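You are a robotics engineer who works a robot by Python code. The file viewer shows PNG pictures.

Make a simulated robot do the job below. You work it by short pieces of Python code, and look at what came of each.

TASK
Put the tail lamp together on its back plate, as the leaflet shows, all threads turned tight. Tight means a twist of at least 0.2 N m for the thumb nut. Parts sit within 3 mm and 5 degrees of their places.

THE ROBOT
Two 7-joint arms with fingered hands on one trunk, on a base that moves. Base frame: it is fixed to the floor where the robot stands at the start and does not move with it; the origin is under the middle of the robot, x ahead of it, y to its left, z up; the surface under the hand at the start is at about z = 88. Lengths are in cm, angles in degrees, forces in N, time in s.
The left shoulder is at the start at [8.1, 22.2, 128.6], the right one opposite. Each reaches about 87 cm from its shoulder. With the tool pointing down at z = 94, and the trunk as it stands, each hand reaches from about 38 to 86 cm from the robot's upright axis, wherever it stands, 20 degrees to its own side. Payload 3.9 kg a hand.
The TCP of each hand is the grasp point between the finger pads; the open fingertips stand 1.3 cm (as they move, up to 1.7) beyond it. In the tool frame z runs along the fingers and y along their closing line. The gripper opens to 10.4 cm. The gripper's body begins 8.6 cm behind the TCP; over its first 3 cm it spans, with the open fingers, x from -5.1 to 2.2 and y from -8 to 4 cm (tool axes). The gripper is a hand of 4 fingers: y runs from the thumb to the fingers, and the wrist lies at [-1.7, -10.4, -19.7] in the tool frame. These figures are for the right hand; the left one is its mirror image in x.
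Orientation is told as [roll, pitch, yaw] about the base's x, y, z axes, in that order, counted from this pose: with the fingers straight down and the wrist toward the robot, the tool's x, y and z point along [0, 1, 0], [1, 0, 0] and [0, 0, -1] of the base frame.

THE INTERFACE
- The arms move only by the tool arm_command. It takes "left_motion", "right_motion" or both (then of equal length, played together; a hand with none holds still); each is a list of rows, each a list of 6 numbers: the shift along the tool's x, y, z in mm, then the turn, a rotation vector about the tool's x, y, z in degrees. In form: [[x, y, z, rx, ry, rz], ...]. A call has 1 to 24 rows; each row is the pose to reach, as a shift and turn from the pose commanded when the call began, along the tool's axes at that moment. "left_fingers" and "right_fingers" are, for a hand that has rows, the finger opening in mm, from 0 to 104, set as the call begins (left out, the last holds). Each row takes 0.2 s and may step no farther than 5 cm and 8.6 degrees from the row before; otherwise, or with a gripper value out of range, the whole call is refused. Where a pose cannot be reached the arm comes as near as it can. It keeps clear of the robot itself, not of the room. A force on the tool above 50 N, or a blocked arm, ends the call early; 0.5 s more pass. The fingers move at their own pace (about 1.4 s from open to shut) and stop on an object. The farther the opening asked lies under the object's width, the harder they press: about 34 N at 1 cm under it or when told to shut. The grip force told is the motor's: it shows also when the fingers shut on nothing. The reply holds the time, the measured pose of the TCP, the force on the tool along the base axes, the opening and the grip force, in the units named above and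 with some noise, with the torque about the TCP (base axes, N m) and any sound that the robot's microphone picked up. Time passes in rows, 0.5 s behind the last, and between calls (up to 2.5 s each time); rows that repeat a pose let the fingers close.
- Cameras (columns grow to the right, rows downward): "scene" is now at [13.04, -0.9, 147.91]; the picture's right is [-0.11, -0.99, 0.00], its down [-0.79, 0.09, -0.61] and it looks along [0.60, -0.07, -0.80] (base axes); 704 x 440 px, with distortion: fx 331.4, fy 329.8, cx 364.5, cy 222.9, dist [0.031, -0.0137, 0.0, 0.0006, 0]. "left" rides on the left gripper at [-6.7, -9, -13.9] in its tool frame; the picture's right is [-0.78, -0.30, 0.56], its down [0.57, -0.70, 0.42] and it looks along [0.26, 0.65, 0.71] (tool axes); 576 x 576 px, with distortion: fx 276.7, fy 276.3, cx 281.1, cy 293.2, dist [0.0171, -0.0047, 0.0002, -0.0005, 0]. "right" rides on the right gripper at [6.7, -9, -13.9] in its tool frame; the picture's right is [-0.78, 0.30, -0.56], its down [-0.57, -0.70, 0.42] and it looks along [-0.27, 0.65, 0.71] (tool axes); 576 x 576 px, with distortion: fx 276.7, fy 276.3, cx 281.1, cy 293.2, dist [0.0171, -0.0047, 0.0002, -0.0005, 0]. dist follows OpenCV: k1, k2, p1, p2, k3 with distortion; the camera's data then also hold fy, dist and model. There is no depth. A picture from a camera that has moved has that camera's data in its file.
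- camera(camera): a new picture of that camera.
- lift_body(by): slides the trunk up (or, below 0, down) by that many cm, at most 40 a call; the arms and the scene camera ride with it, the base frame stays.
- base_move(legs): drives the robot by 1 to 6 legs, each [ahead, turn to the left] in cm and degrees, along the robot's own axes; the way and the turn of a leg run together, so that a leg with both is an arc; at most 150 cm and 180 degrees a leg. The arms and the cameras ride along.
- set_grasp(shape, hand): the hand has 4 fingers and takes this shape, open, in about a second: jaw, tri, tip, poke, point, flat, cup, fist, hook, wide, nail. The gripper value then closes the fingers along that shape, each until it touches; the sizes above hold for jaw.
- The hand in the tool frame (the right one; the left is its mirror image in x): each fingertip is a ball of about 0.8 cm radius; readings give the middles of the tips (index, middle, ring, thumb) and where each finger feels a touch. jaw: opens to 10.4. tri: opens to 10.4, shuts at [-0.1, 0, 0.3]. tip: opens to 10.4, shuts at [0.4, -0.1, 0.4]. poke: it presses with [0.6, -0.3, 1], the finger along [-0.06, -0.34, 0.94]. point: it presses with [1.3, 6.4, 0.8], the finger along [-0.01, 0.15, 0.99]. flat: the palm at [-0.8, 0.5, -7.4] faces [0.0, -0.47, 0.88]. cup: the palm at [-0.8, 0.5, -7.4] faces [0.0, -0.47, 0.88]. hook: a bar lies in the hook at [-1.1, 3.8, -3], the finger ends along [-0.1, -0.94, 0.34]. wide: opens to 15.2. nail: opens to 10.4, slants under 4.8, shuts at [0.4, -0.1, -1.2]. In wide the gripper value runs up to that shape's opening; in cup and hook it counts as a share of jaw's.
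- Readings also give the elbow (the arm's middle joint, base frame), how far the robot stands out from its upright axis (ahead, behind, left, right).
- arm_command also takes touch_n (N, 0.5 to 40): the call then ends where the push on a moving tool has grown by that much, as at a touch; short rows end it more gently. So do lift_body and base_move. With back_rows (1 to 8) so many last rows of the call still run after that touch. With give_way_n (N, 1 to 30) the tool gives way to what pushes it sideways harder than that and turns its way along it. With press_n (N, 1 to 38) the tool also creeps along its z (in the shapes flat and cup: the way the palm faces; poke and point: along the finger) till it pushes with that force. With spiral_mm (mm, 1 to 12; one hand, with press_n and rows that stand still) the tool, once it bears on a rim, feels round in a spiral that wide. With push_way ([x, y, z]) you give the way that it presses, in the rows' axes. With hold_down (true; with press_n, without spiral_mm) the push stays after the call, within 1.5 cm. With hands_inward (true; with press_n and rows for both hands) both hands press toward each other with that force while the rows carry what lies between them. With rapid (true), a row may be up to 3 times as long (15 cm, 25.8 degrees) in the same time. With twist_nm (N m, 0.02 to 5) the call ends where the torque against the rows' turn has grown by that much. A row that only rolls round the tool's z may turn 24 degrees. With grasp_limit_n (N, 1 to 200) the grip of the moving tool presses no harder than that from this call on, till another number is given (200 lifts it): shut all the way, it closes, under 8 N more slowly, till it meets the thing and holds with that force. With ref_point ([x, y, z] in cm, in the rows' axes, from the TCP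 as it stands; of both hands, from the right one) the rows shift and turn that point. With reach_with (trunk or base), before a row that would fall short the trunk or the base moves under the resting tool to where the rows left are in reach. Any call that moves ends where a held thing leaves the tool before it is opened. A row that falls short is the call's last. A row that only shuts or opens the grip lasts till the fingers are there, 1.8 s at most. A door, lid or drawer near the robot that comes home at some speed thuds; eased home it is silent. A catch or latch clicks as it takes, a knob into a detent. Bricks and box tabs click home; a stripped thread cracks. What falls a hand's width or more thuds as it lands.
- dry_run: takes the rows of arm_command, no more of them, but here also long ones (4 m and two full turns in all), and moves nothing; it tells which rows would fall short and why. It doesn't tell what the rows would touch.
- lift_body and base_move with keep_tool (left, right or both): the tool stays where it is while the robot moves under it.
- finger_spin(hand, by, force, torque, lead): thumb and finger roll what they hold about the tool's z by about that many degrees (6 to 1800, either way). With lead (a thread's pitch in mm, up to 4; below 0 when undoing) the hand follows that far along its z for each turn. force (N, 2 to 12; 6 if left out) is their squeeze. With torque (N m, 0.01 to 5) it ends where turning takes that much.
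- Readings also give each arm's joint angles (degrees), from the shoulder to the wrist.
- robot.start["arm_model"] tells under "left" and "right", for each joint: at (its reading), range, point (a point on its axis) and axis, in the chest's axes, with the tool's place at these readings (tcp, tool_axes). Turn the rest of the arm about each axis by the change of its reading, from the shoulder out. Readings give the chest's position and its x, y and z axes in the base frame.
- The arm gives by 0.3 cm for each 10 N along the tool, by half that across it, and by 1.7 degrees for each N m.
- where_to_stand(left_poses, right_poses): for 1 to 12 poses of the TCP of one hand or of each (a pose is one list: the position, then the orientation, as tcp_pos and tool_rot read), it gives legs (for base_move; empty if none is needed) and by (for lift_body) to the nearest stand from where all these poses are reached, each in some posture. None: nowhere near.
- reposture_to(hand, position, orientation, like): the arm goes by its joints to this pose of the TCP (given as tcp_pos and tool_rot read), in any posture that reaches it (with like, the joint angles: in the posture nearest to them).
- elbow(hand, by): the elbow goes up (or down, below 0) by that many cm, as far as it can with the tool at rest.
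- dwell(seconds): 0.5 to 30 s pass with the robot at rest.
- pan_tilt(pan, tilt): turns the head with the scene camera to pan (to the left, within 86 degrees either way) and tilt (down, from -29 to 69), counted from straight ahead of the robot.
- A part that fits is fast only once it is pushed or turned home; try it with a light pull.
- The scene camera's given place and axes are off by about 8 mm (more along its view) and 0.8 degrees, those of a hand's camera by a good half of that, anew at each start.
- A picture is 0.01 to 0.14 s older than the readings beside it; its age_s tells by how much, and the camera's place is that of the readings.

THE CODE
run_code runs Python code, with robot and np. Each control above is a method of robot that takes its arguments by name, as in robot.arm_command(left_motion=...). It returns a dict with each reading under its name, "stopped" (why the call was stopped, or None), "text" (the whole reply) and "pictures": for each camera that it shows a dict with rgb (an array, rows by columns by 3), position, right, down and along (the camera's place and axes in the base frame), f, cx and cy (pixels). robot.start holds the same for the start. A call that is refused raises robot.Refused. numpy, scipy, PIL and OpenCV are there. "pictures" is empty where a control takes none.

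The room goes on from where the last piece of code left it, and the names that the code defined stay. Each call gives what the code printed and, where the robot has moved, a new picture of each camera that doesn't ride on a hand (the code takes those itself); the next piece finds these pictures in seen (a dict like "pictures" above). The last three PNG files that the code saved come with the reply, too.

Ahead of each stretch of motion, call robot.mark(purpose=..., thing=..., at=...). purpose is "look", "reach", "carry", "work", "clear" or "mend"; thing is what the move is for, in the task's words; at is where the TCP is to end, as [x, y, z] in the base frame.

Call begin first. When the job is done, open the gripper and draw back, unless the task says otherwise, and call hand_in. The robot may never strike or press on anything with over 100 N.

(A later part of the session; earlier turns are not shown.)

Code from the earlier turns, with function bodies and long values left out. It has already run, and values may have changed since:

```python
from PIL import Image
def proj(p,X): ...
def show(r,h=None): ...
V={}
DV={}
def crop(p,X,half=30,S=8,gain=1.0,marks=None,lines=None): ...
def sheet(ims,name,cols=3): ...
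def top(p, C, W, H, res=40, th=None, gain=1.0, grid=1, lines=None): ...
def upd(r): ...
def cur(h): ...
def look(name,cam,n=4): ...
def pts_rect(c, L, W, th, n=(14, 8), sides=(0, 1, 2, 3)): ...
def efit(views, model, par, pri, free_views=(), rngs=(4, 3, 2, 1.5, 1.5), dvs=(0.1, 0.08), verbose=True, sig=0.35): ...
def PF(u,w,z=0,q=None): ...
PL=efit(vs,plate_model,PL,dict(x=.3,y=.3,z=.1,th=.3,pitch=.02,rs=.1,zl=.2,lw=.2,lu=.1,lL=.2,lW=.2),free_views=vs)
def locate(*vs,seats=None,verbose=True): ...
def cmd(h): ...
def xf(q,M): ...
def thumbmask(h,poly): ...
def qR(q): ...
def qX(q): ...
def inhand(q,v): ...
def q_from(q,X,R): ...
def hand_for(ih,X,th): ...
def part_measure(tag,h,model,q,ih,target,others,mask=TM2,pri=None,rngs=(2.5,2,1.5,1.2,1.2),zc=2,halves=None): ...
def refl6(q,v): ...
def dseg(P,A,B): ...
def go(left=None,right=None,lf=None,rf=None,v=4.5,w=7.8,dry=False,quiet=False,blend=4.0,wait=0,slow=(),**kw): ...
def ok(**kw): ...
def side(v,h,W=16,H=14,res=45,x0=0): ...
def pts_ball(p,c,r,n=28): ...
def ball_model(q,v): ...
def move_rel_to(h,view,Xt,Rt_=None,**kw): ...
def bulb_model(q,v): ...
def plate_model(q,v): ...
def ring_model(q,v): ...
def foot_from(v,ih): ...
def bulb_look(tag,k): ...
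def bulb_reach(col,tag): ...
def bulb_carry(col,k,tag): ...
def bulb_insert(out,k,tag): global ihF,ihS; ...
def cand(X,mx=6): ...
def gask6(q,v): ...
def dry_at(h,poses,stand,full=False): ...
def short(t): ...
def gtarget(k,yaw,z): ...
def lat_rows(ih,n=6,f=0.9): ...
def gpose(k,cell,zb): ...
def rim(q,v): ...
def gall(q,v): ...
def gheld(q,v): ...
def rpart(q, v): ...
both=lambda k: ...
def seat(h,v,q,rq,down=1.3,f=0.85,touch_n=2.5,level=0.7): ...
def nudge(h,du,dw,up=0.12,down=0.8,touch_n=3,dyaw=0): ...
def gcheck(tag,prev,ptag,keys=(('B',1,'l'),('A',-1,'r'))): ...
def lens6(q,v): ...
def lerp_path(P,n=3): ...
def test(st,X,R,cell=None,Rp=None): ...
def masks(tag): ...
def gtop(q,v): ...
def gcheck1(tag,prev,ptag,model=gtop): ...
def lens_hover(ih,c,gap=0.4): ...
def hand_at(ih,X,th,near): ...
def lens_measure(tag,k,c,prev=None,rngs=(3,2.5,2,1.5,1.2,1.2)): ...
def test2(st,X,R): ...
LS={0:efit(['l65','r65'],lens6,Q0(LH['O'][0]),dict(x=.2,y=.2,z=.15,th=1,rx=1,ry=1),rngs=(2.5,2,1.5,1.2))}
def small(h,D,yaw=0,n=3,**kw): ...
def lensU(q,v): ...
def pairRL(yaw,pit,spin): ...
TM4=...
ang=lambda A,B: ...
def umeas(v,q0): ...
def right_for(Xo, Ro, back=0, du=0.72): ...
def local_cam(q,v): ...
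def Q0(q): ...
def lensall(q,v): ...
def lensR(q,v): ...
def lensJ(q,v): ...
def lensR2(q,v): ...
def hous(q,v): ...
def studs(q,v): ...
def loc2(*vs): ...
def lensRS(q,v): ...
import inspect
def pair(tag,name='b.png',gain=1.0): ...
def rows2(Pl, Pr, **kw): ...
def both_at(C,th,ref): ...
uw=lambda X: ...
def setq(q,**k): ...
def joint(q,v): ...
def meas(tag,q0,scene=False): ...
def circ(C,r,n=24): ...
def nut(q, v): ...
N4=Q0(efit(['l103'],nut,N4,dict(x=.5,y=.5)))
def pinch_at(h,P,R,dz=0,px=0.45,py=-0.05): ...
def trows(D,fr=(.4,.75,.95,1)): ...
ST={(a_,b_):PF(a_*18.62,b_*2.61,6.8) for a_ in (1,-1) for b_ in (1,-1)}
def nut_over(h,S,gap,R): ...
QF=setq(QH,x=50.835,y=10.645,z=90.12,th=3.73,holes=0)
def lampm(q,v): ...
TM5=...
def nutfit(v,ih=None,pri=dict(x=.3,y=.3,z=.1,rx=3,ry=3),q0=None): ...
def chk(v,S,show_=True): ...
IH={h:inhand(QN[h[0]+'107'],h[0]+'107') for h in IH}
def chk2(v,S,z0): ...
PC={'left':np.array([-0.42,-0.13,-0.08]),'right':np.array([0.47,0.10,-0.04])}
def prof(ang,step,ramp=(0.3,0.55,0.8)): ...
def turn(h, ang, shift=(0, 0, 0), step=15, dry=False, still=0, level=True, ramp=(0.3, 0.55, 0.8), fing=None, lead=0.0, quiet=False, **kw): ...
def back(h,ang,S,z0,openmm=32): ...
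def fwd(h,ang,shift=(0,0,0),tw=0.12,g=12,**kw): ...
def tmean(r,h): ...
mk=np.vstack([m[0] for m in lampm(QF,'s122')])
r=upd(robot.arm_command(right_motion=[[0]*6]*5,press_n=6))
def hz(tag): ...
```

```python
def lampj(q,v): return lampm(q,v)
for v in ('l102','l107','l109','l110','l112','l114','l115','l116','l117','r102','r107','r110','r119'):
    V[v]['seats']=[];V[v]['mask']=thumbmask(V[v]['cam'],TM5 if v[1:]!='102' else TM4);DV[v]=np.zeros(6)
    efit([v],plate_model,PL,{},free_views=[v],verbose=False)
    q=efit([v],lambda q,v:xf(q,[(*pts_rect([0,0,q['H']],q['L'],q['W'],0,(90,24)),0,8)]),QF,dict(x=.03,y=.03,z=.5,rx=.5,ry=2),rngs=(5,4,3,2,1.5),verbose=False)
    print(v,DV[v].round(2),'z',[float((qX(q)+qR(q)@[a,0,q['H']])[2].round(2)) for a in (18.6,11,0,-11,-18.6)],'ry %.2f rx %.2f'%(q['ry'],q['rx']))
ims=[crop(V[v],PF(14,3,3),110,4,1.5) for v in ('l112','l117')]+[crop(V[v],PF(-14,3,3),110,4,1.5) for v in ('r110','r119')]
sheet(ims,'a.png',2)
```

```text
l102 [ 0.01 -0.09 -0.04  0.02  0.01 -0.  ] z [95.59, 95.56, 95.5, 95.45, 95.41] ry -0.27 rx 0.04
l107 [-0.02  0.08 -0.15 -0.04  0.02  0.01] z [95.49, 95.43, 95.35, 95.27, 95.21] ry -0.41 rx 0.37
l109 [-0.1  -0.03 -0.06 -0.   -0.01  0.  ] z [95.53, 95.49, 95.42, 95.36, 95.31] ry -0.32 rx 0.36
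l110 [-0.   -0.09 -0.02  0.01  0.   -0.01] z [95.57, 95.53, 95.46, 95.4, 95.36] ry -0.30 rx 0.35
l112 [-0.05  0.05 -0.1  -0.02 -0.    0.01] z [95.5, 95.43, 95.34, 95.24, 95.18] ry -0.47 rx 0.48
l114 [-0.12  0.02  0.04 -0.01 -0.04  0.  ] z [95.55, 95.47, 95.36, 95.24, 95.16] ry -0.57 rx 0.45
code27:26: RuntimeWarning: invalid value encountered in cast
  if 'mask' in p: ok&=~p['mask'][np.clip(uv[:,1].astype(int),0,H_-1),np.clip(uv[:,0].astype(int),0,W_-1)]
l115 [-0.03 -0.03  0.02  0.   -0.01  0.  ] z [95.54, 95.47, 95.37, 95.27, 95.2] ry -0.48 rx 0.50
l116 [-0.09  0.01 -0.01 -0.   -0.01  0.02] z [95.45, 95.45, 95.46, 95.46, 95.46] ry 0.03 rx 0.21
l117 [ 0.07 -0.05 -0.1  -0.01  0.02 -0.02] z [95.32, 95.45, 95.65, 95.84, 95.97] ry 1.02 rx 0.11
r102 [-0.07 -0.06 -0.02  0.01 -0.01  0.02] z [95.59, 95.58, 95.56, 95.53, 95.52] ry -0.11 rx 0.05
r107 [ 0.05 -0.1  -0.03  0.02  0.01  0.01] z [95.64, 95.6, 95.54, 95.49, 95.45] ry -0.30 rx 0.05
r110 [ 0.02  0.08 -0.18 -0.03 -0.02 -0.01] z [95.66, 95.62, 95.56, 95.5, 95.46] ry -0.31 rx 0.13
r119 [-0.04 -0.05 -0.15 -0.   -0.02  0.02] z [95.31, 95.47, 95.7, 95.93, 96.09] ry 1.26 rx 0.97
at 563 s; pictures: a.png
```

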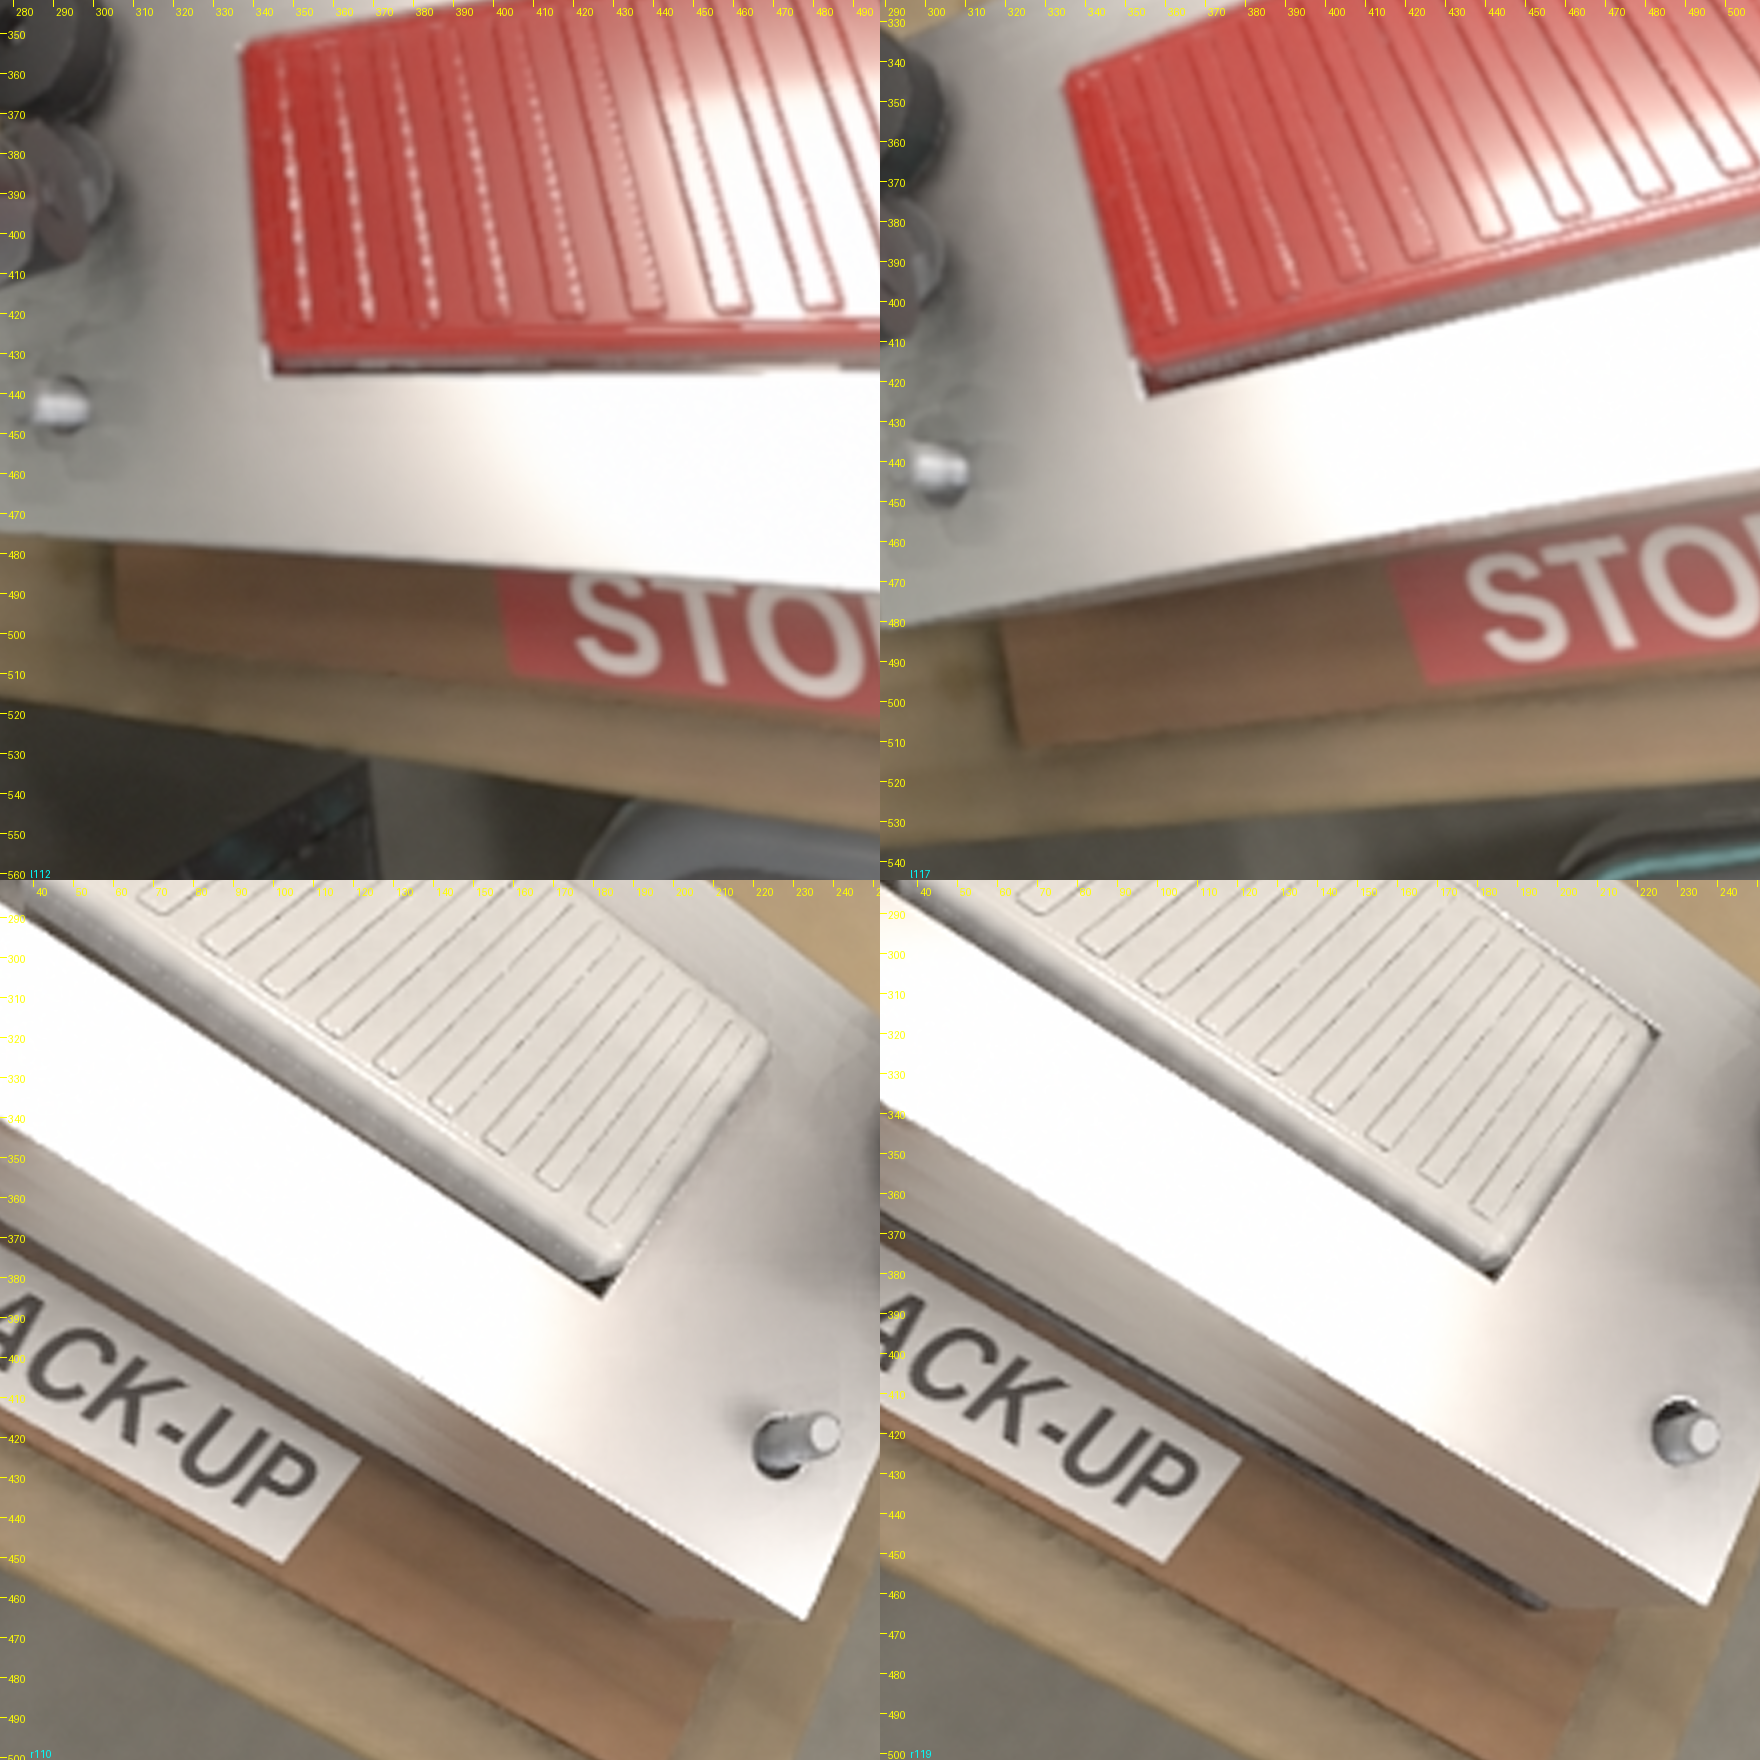

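```python
for c,q in LS.items(): print(c,{k:round(float(x),3) for k,x in q.items() if k!='_q0' and np.isscalar(x)}, uw(qX(q)).round(2))
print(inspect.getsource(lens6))
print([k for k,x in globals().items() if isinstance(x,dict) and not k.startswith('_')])
```

```text
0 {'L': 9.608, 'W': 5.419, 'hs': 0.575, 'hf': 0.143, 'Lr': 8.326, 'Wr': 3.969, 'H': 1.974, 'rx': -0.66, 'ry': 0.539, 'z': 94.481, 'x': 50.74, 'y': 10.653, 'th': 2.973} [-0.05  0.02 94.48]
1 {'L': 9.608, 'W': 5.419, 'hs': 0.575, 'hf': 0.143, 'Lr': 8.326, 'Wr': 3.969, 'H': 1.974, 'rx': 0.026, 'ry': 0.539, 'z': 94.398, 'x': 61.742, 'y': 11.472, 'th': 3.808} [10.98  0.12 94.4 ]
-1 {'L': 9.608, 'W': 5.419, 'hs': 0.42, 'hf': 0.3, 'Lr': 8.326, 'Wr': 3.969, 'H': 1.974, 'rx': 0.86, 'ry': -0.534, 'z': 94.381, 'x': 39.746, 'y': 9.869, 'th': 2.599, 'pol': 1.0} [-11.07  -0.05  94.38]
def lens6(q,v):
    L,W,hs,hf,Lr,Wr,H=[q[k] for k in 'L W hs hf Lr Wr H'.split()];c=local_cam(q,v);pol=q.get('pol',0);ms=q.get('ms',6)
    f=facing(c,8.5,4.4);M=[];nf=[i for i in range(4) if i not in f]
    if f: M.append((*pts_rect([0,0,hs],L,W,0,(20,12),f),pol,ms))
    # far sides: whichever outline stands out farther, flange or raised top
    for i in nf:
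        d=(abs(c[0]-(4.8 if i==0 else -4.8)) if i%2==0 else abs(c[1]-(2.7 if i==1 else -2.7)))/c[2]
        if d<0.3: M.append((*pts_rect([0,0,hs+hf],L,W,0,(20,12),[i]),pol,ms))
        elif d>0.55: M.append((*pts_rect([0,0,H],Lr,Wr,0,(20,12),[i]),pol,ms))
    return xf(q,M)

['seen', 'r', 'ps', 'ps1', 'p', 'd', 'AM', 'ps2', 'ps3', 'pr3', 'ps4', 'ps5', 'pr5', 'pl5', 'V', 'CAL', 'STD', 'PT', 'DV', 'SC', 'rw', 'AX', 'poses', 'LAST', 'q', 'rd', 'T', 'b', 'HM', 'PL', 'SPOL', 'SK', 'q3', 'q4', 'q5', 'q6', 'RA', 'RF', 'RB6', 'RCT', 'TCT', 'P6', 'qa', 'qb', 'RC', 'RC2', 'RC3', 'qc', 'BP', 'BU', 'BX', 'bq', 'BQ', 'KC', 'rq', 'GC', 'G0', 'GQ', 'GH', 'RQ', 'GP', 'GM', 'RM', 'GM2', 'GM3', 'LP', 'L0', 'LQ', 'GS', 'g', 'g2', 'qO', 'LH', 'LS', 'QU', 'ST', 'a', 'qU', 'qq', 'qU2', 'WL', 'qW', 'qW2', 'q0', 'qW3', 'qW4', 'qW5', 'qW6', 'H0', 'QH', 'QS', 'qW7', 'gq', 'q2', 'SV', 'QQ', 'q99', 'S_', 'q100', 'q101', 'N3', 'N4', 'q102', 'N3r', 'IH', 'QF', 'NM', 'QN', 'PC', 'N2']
at 563 s; pictures: none, as the robot has not moved
```

```python
def ltop(q,v):
    return xf(q,[(*pts_rect([0,0,q['H']],q['Lr'],q['Wr'],0,(30,16),q['sides']),q['pol'],8)])
ims=[]
for v in ('l102','l107','l110','l112','l115','l116','l117'):
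    q=Q0({**LS[1],'rx':0,'ry':0,'pol':(0.3,-0.7,-0.7),'sides':[0,3]})
    ims.append(top(V[v],PF(11,0,96.37-PL['z']),13,7,res=60,th=PL['th'],gain=1.0))
sheet(ims[1:],'a.png',2)
```

```text
at 563 s; pictures: a.png
```

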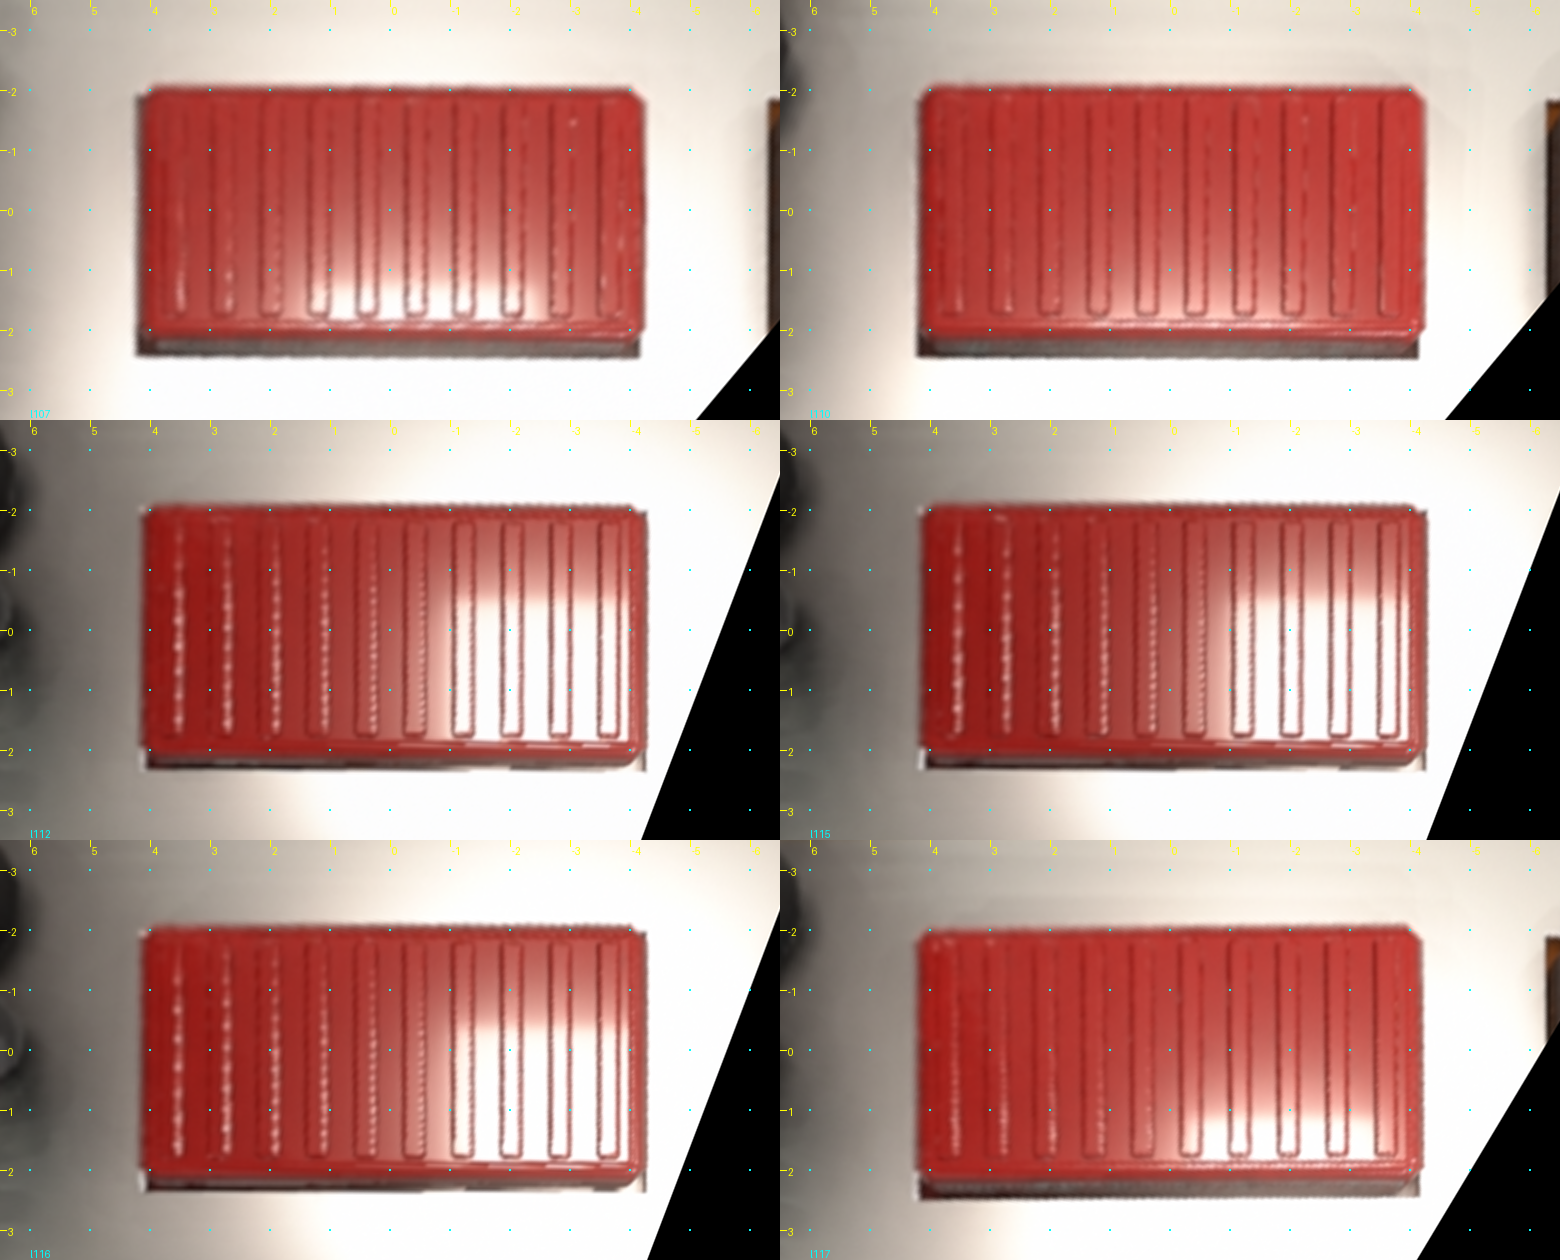

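```python
robot.mark(purpose='mend',thing='thumb nut',at=(cur('right')[0]+[0,0,0.4]).round(1).tolist())
print(cmd('right')[0])
r=upd(robot.arm_command(right_motion=[[0,0,-z,0,0,0] for z in (1.5,3,4.2,4.2,4.2,4.2)]));show(r,'right');print(r['right_fingertips'])
look('r124','right');hz('124')
for v in ('r110','r119','r122','r124'):
    q=nutfit(v,ih=(np.array([0.5,0.13,-0.1]),IH['right'][1]),pri=dict(x=.5,y=.5,z=.5,rx=2,ry=2));print(v,inhand(q,v)[0].round(2))
sheet([crop(V[v],[275,340],45,10,1.6) for v in ('r119','r124')],'b.png',2)
```

```text
[32.81  6.97 97.15]
{'clock': 564.4, 'stopped': None, 'robot x, y, heading': [58.3, 52.62, -85.6], 'chest position': [58.58, 52.44, 133.82]}
right pos [32.97  6.89 97.49] rot [ 0.1  0.  98.1] F [ 0.4 -0.2  0. ] T [0.03 0.01 0.  ] gap 1.74 grip 13.2 q [  48.6   65.8  -63.   103.5  100.2 -104.4 -135.8]
  > left_mean force: [0.16, -0.01, 0.27]
  > right_mean force: [0.14, 0.47, 0.64]
  > right_touch: [[0.77, 1.1, 0.6], -, -, [0.23, -1.38, 0.3]]
  > right joints allow a turn about the tool's z of: [130.0, -50.0]
  > stops so far: 1
[[0.76, 1.49, 0.47], [-1.07, -0.16, -5.68], [-2.96, -0.4, -6.45], [0.06, -1.98, 0.24]]
housing corners (L far, L near, R far, R near) [95.31, 95.41, 96.22, 96.32]
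{'x': '32.308+-0.037', 'y': '6.735+-0.090', 'z': '97.446+-0.123', 'rx': '-2.312+-1.019', 'ry': '-1.963+-0.917'}
   r110 n 46 in 35 med 0.28 dv [ 0.02  0.08 -0.18 -0.03 -0.02 -0.01]
r110 [0.48 0.25 0.03]
{'x': '32.360+-0.037', 'y': '6.775+-0.092', 'z': '97.613+-0.126', 'rx': '-2.188+-1.076', 'ry': '-0.483+-0.885'}
   r119 n 45 in 36 med 0.26 dv [-0.04 -0.05 -0.15 -0.   -0.02  0.02]
r119 [ 0.52  0.14 -0.07]
{'x': '32.351+-0.034', 'y': '7.031+-0.079', 'z': '97.598+-0.111', 'rx': '1.421+-1.154', 'ry': '1.253+-1.061'}
   r122 n 47 in 36 med 0.32 dv None
r122 [0.46 0.24 0.08]
{'x': '32.477+-0.037', 'y': '6.868+-0.083', 'z': '97.554+-0.118', 'rx': '0.840+-1.138', 'ry': '0.882+-0.946'}
   r124 n 43 in 34 med 0.28 dv None
r124 [0.39 0.17 0.11]
at 564 s; pictures: scene, b.png
```

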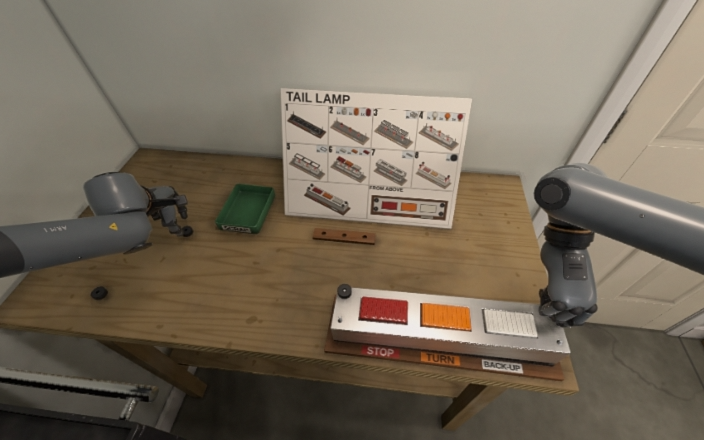

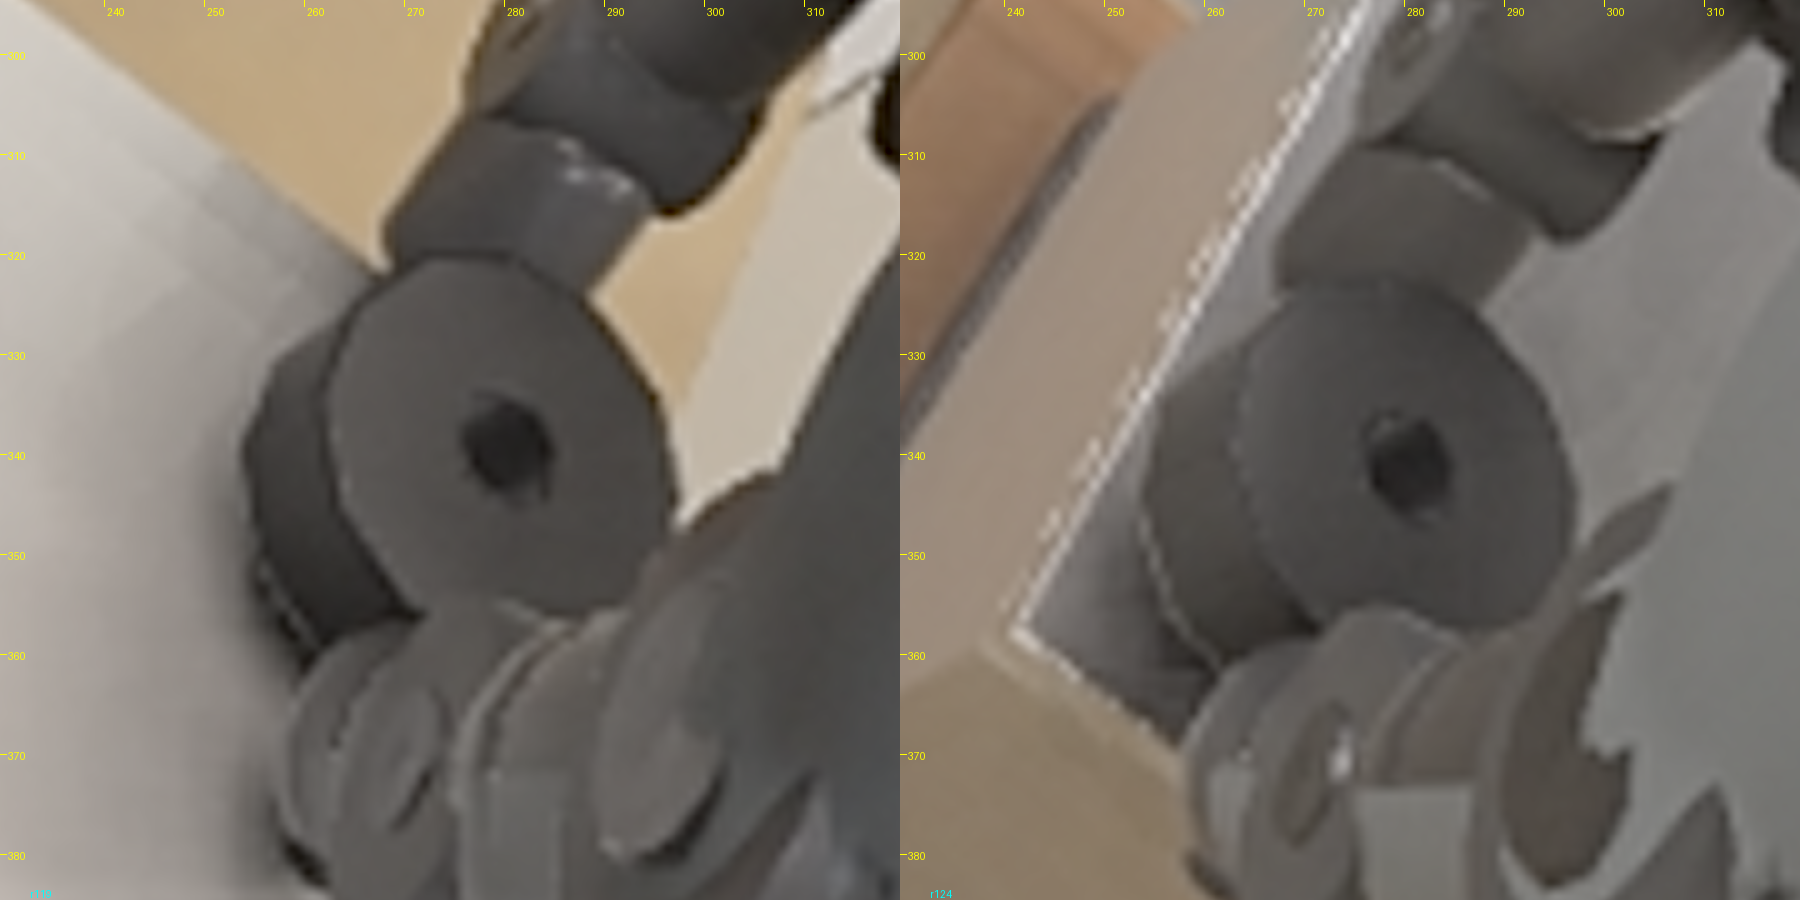

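```python
r=upd(robot.arm_command(right_motion=[[0,0,-z,0,0,0] for z in (1.5,3,3.5,3.5,3.5,3.5)]));show(r,'right');print(r['right_fingertips'])
look('r125','right');hz('125')
for v in ('r125',):
    q=nutfit(v,ih=(np.array([0.5,0.13,0.1]),IH['right'][1]),pri=dict(x=.5,y=.5,z=.5,rx=2,ry=2));print(v,inhand(q,v)[0].round(2))
sheet([crop(V[v],[255,350],60,8,1.6) for v in ('r124','r125')],'b.png',2)
```

```text
{'clock': 565.7, 'stopped': None, 'robot x, y, heading': [58.3, 52.62, -85.6], 'chest position': [58.57, 52.43, 133.82]}
right pos [32.81  7.01 97.91] rot [ 0.1  0.1 98.1] F [-0.7  0.  -1.4] T [ 0.04 -0.01 -0.01] gap 1.74 grip 13.5 q [  48.7   66.1  -62.7  103.9  100.6 -104.7 -135.6]
  > left_mean force: [0.08, -0.13, 0.09]
  > right_mean force: [-0.24, 0.53, -0.27]
  > right_touch: [[0.73, 1.13, 0.55], -, -, [0.25, -1.43, 0.33]]
  > right joints allow a turn about the tool's z of: [130.0, -50.0]
  > stops so far: 1
[[0.76, 1.49, 0.47], [-1.07, -0.16, -5.68], [-2.96, -0.4, -6.45], [0.06, -1.98, 0.24]]
housing corners (L far, L near, R far, R near) [95.32, 95.4, 96.24, 96.32]
{'x': '32.557+-0.036', 'y': '7.041+-0.081', 'z': '97.869+-0.115', 'rx': '0.850+-1.149', 'ry': '1.165+-0.932'}
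   r125 n 43 in 36 med 0.26 dv None
r125 [0.4  0.16 0.09]
at 566 s; pictures: scene, b.png
```

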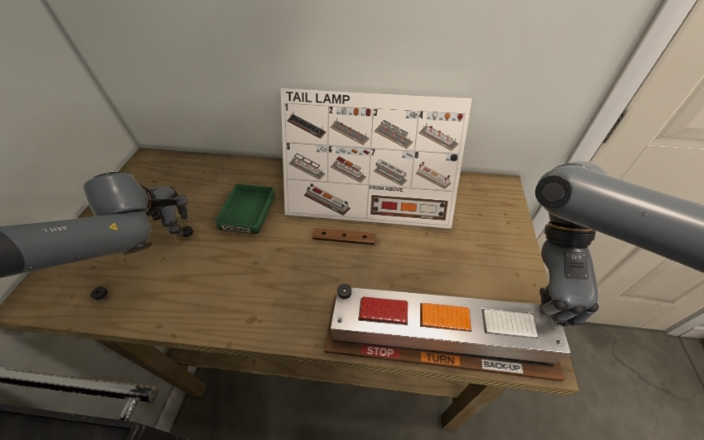

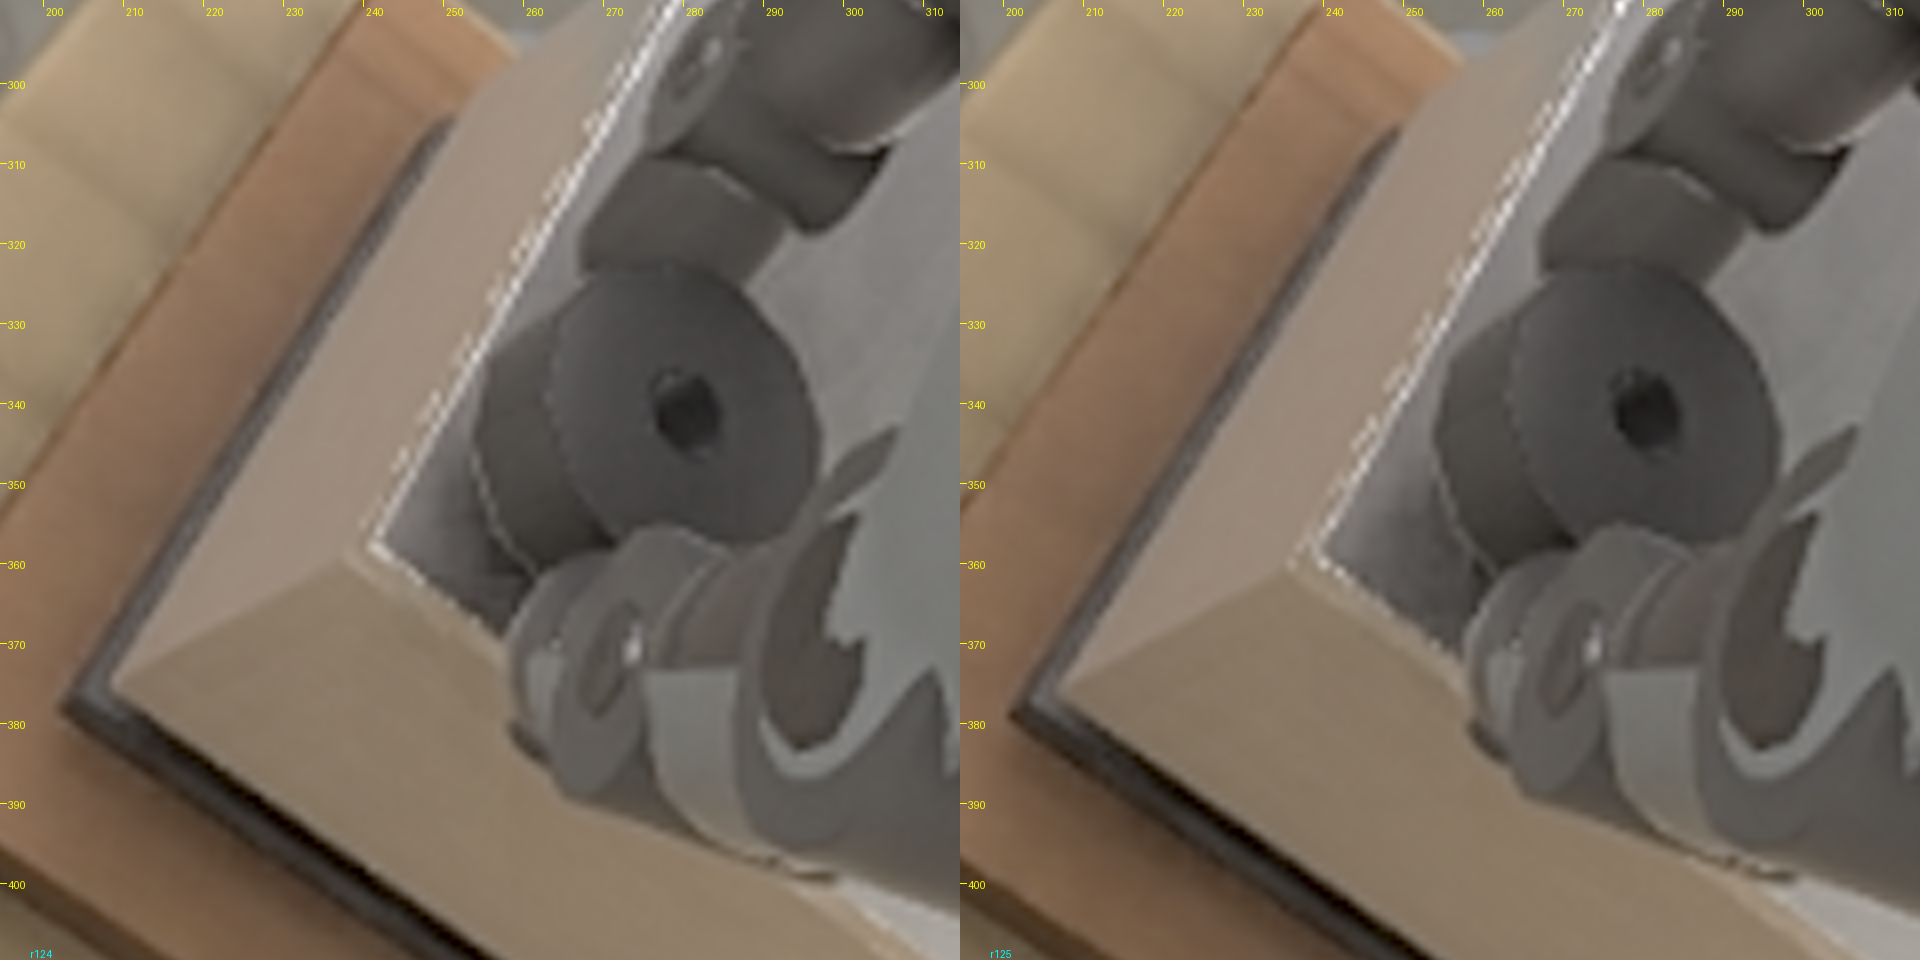

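```python
def pq(q): return {k:round(float(x),3) for k,x in q.items() if k!='_q0' and np.isscalar(x)}
for nm in ('SK','RA','RF','RB6','RC','RC2','RC3','RQ','RM','BP','BU','BX','BQ','KC','GC','G0','GQ','GH','GP','GM','GM2','GM3','GS','LP','L0','LQ','LH'):
    x=globals()[nm]
    if all(isinstance(y,dict) for y in x.values()):
        for k,y in x.items(): print(nm,k,pq(y))
    else: print(nm,pq(x) or str(x)[:300])
```

```text
Traceback (most recent call last):
  File "code209", line 6, in <module>
    else: print(nm,pq(x) or str(x)[:300])
                   ~~^^^
  File "code209", line 1, in pq
    def pq(q): return {k:round(float(x),3) for k,x in q.items() if k!='_q0' and np.isscalar(x)}
                               ~~~~~^^^
ValueError: could not convert string to float: 'W'
at 566 s; pictures: none, as the robot has not moved
```

```python
ims=[]
for v,X in (('l111',PF(20,-4.2,0)),('l113',PF(20,-2,0)),('l118',PF(20,-4.2,0)),('r125',PF(-20,-4.2,0)),('l103',PF(20,-4.2,0)),('r103',PF(20,-4.2,0))):
    print(v,proj(V[v],X))
for v in ('l111','l113','l118','r125'):
    ims.append(Image.fromarray((255*(np.clip(V[v]['rgb'],0,255)/255)**(1/1.7)).astype(np.uint8)).resize((900,900),Image.LANCZOS))
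sheet(ims,'a.png',2)
```

```text
l111 [[344.93 387.2 ]]
l113 [[332.42 354.54]]
l118 [[335.63 397.67]]
r125 [[202.53 377.25]]
l103 [[749.03 361.09]]
r103 [[-107.11  478.46]]
at 566 s; pictures: a.png
```

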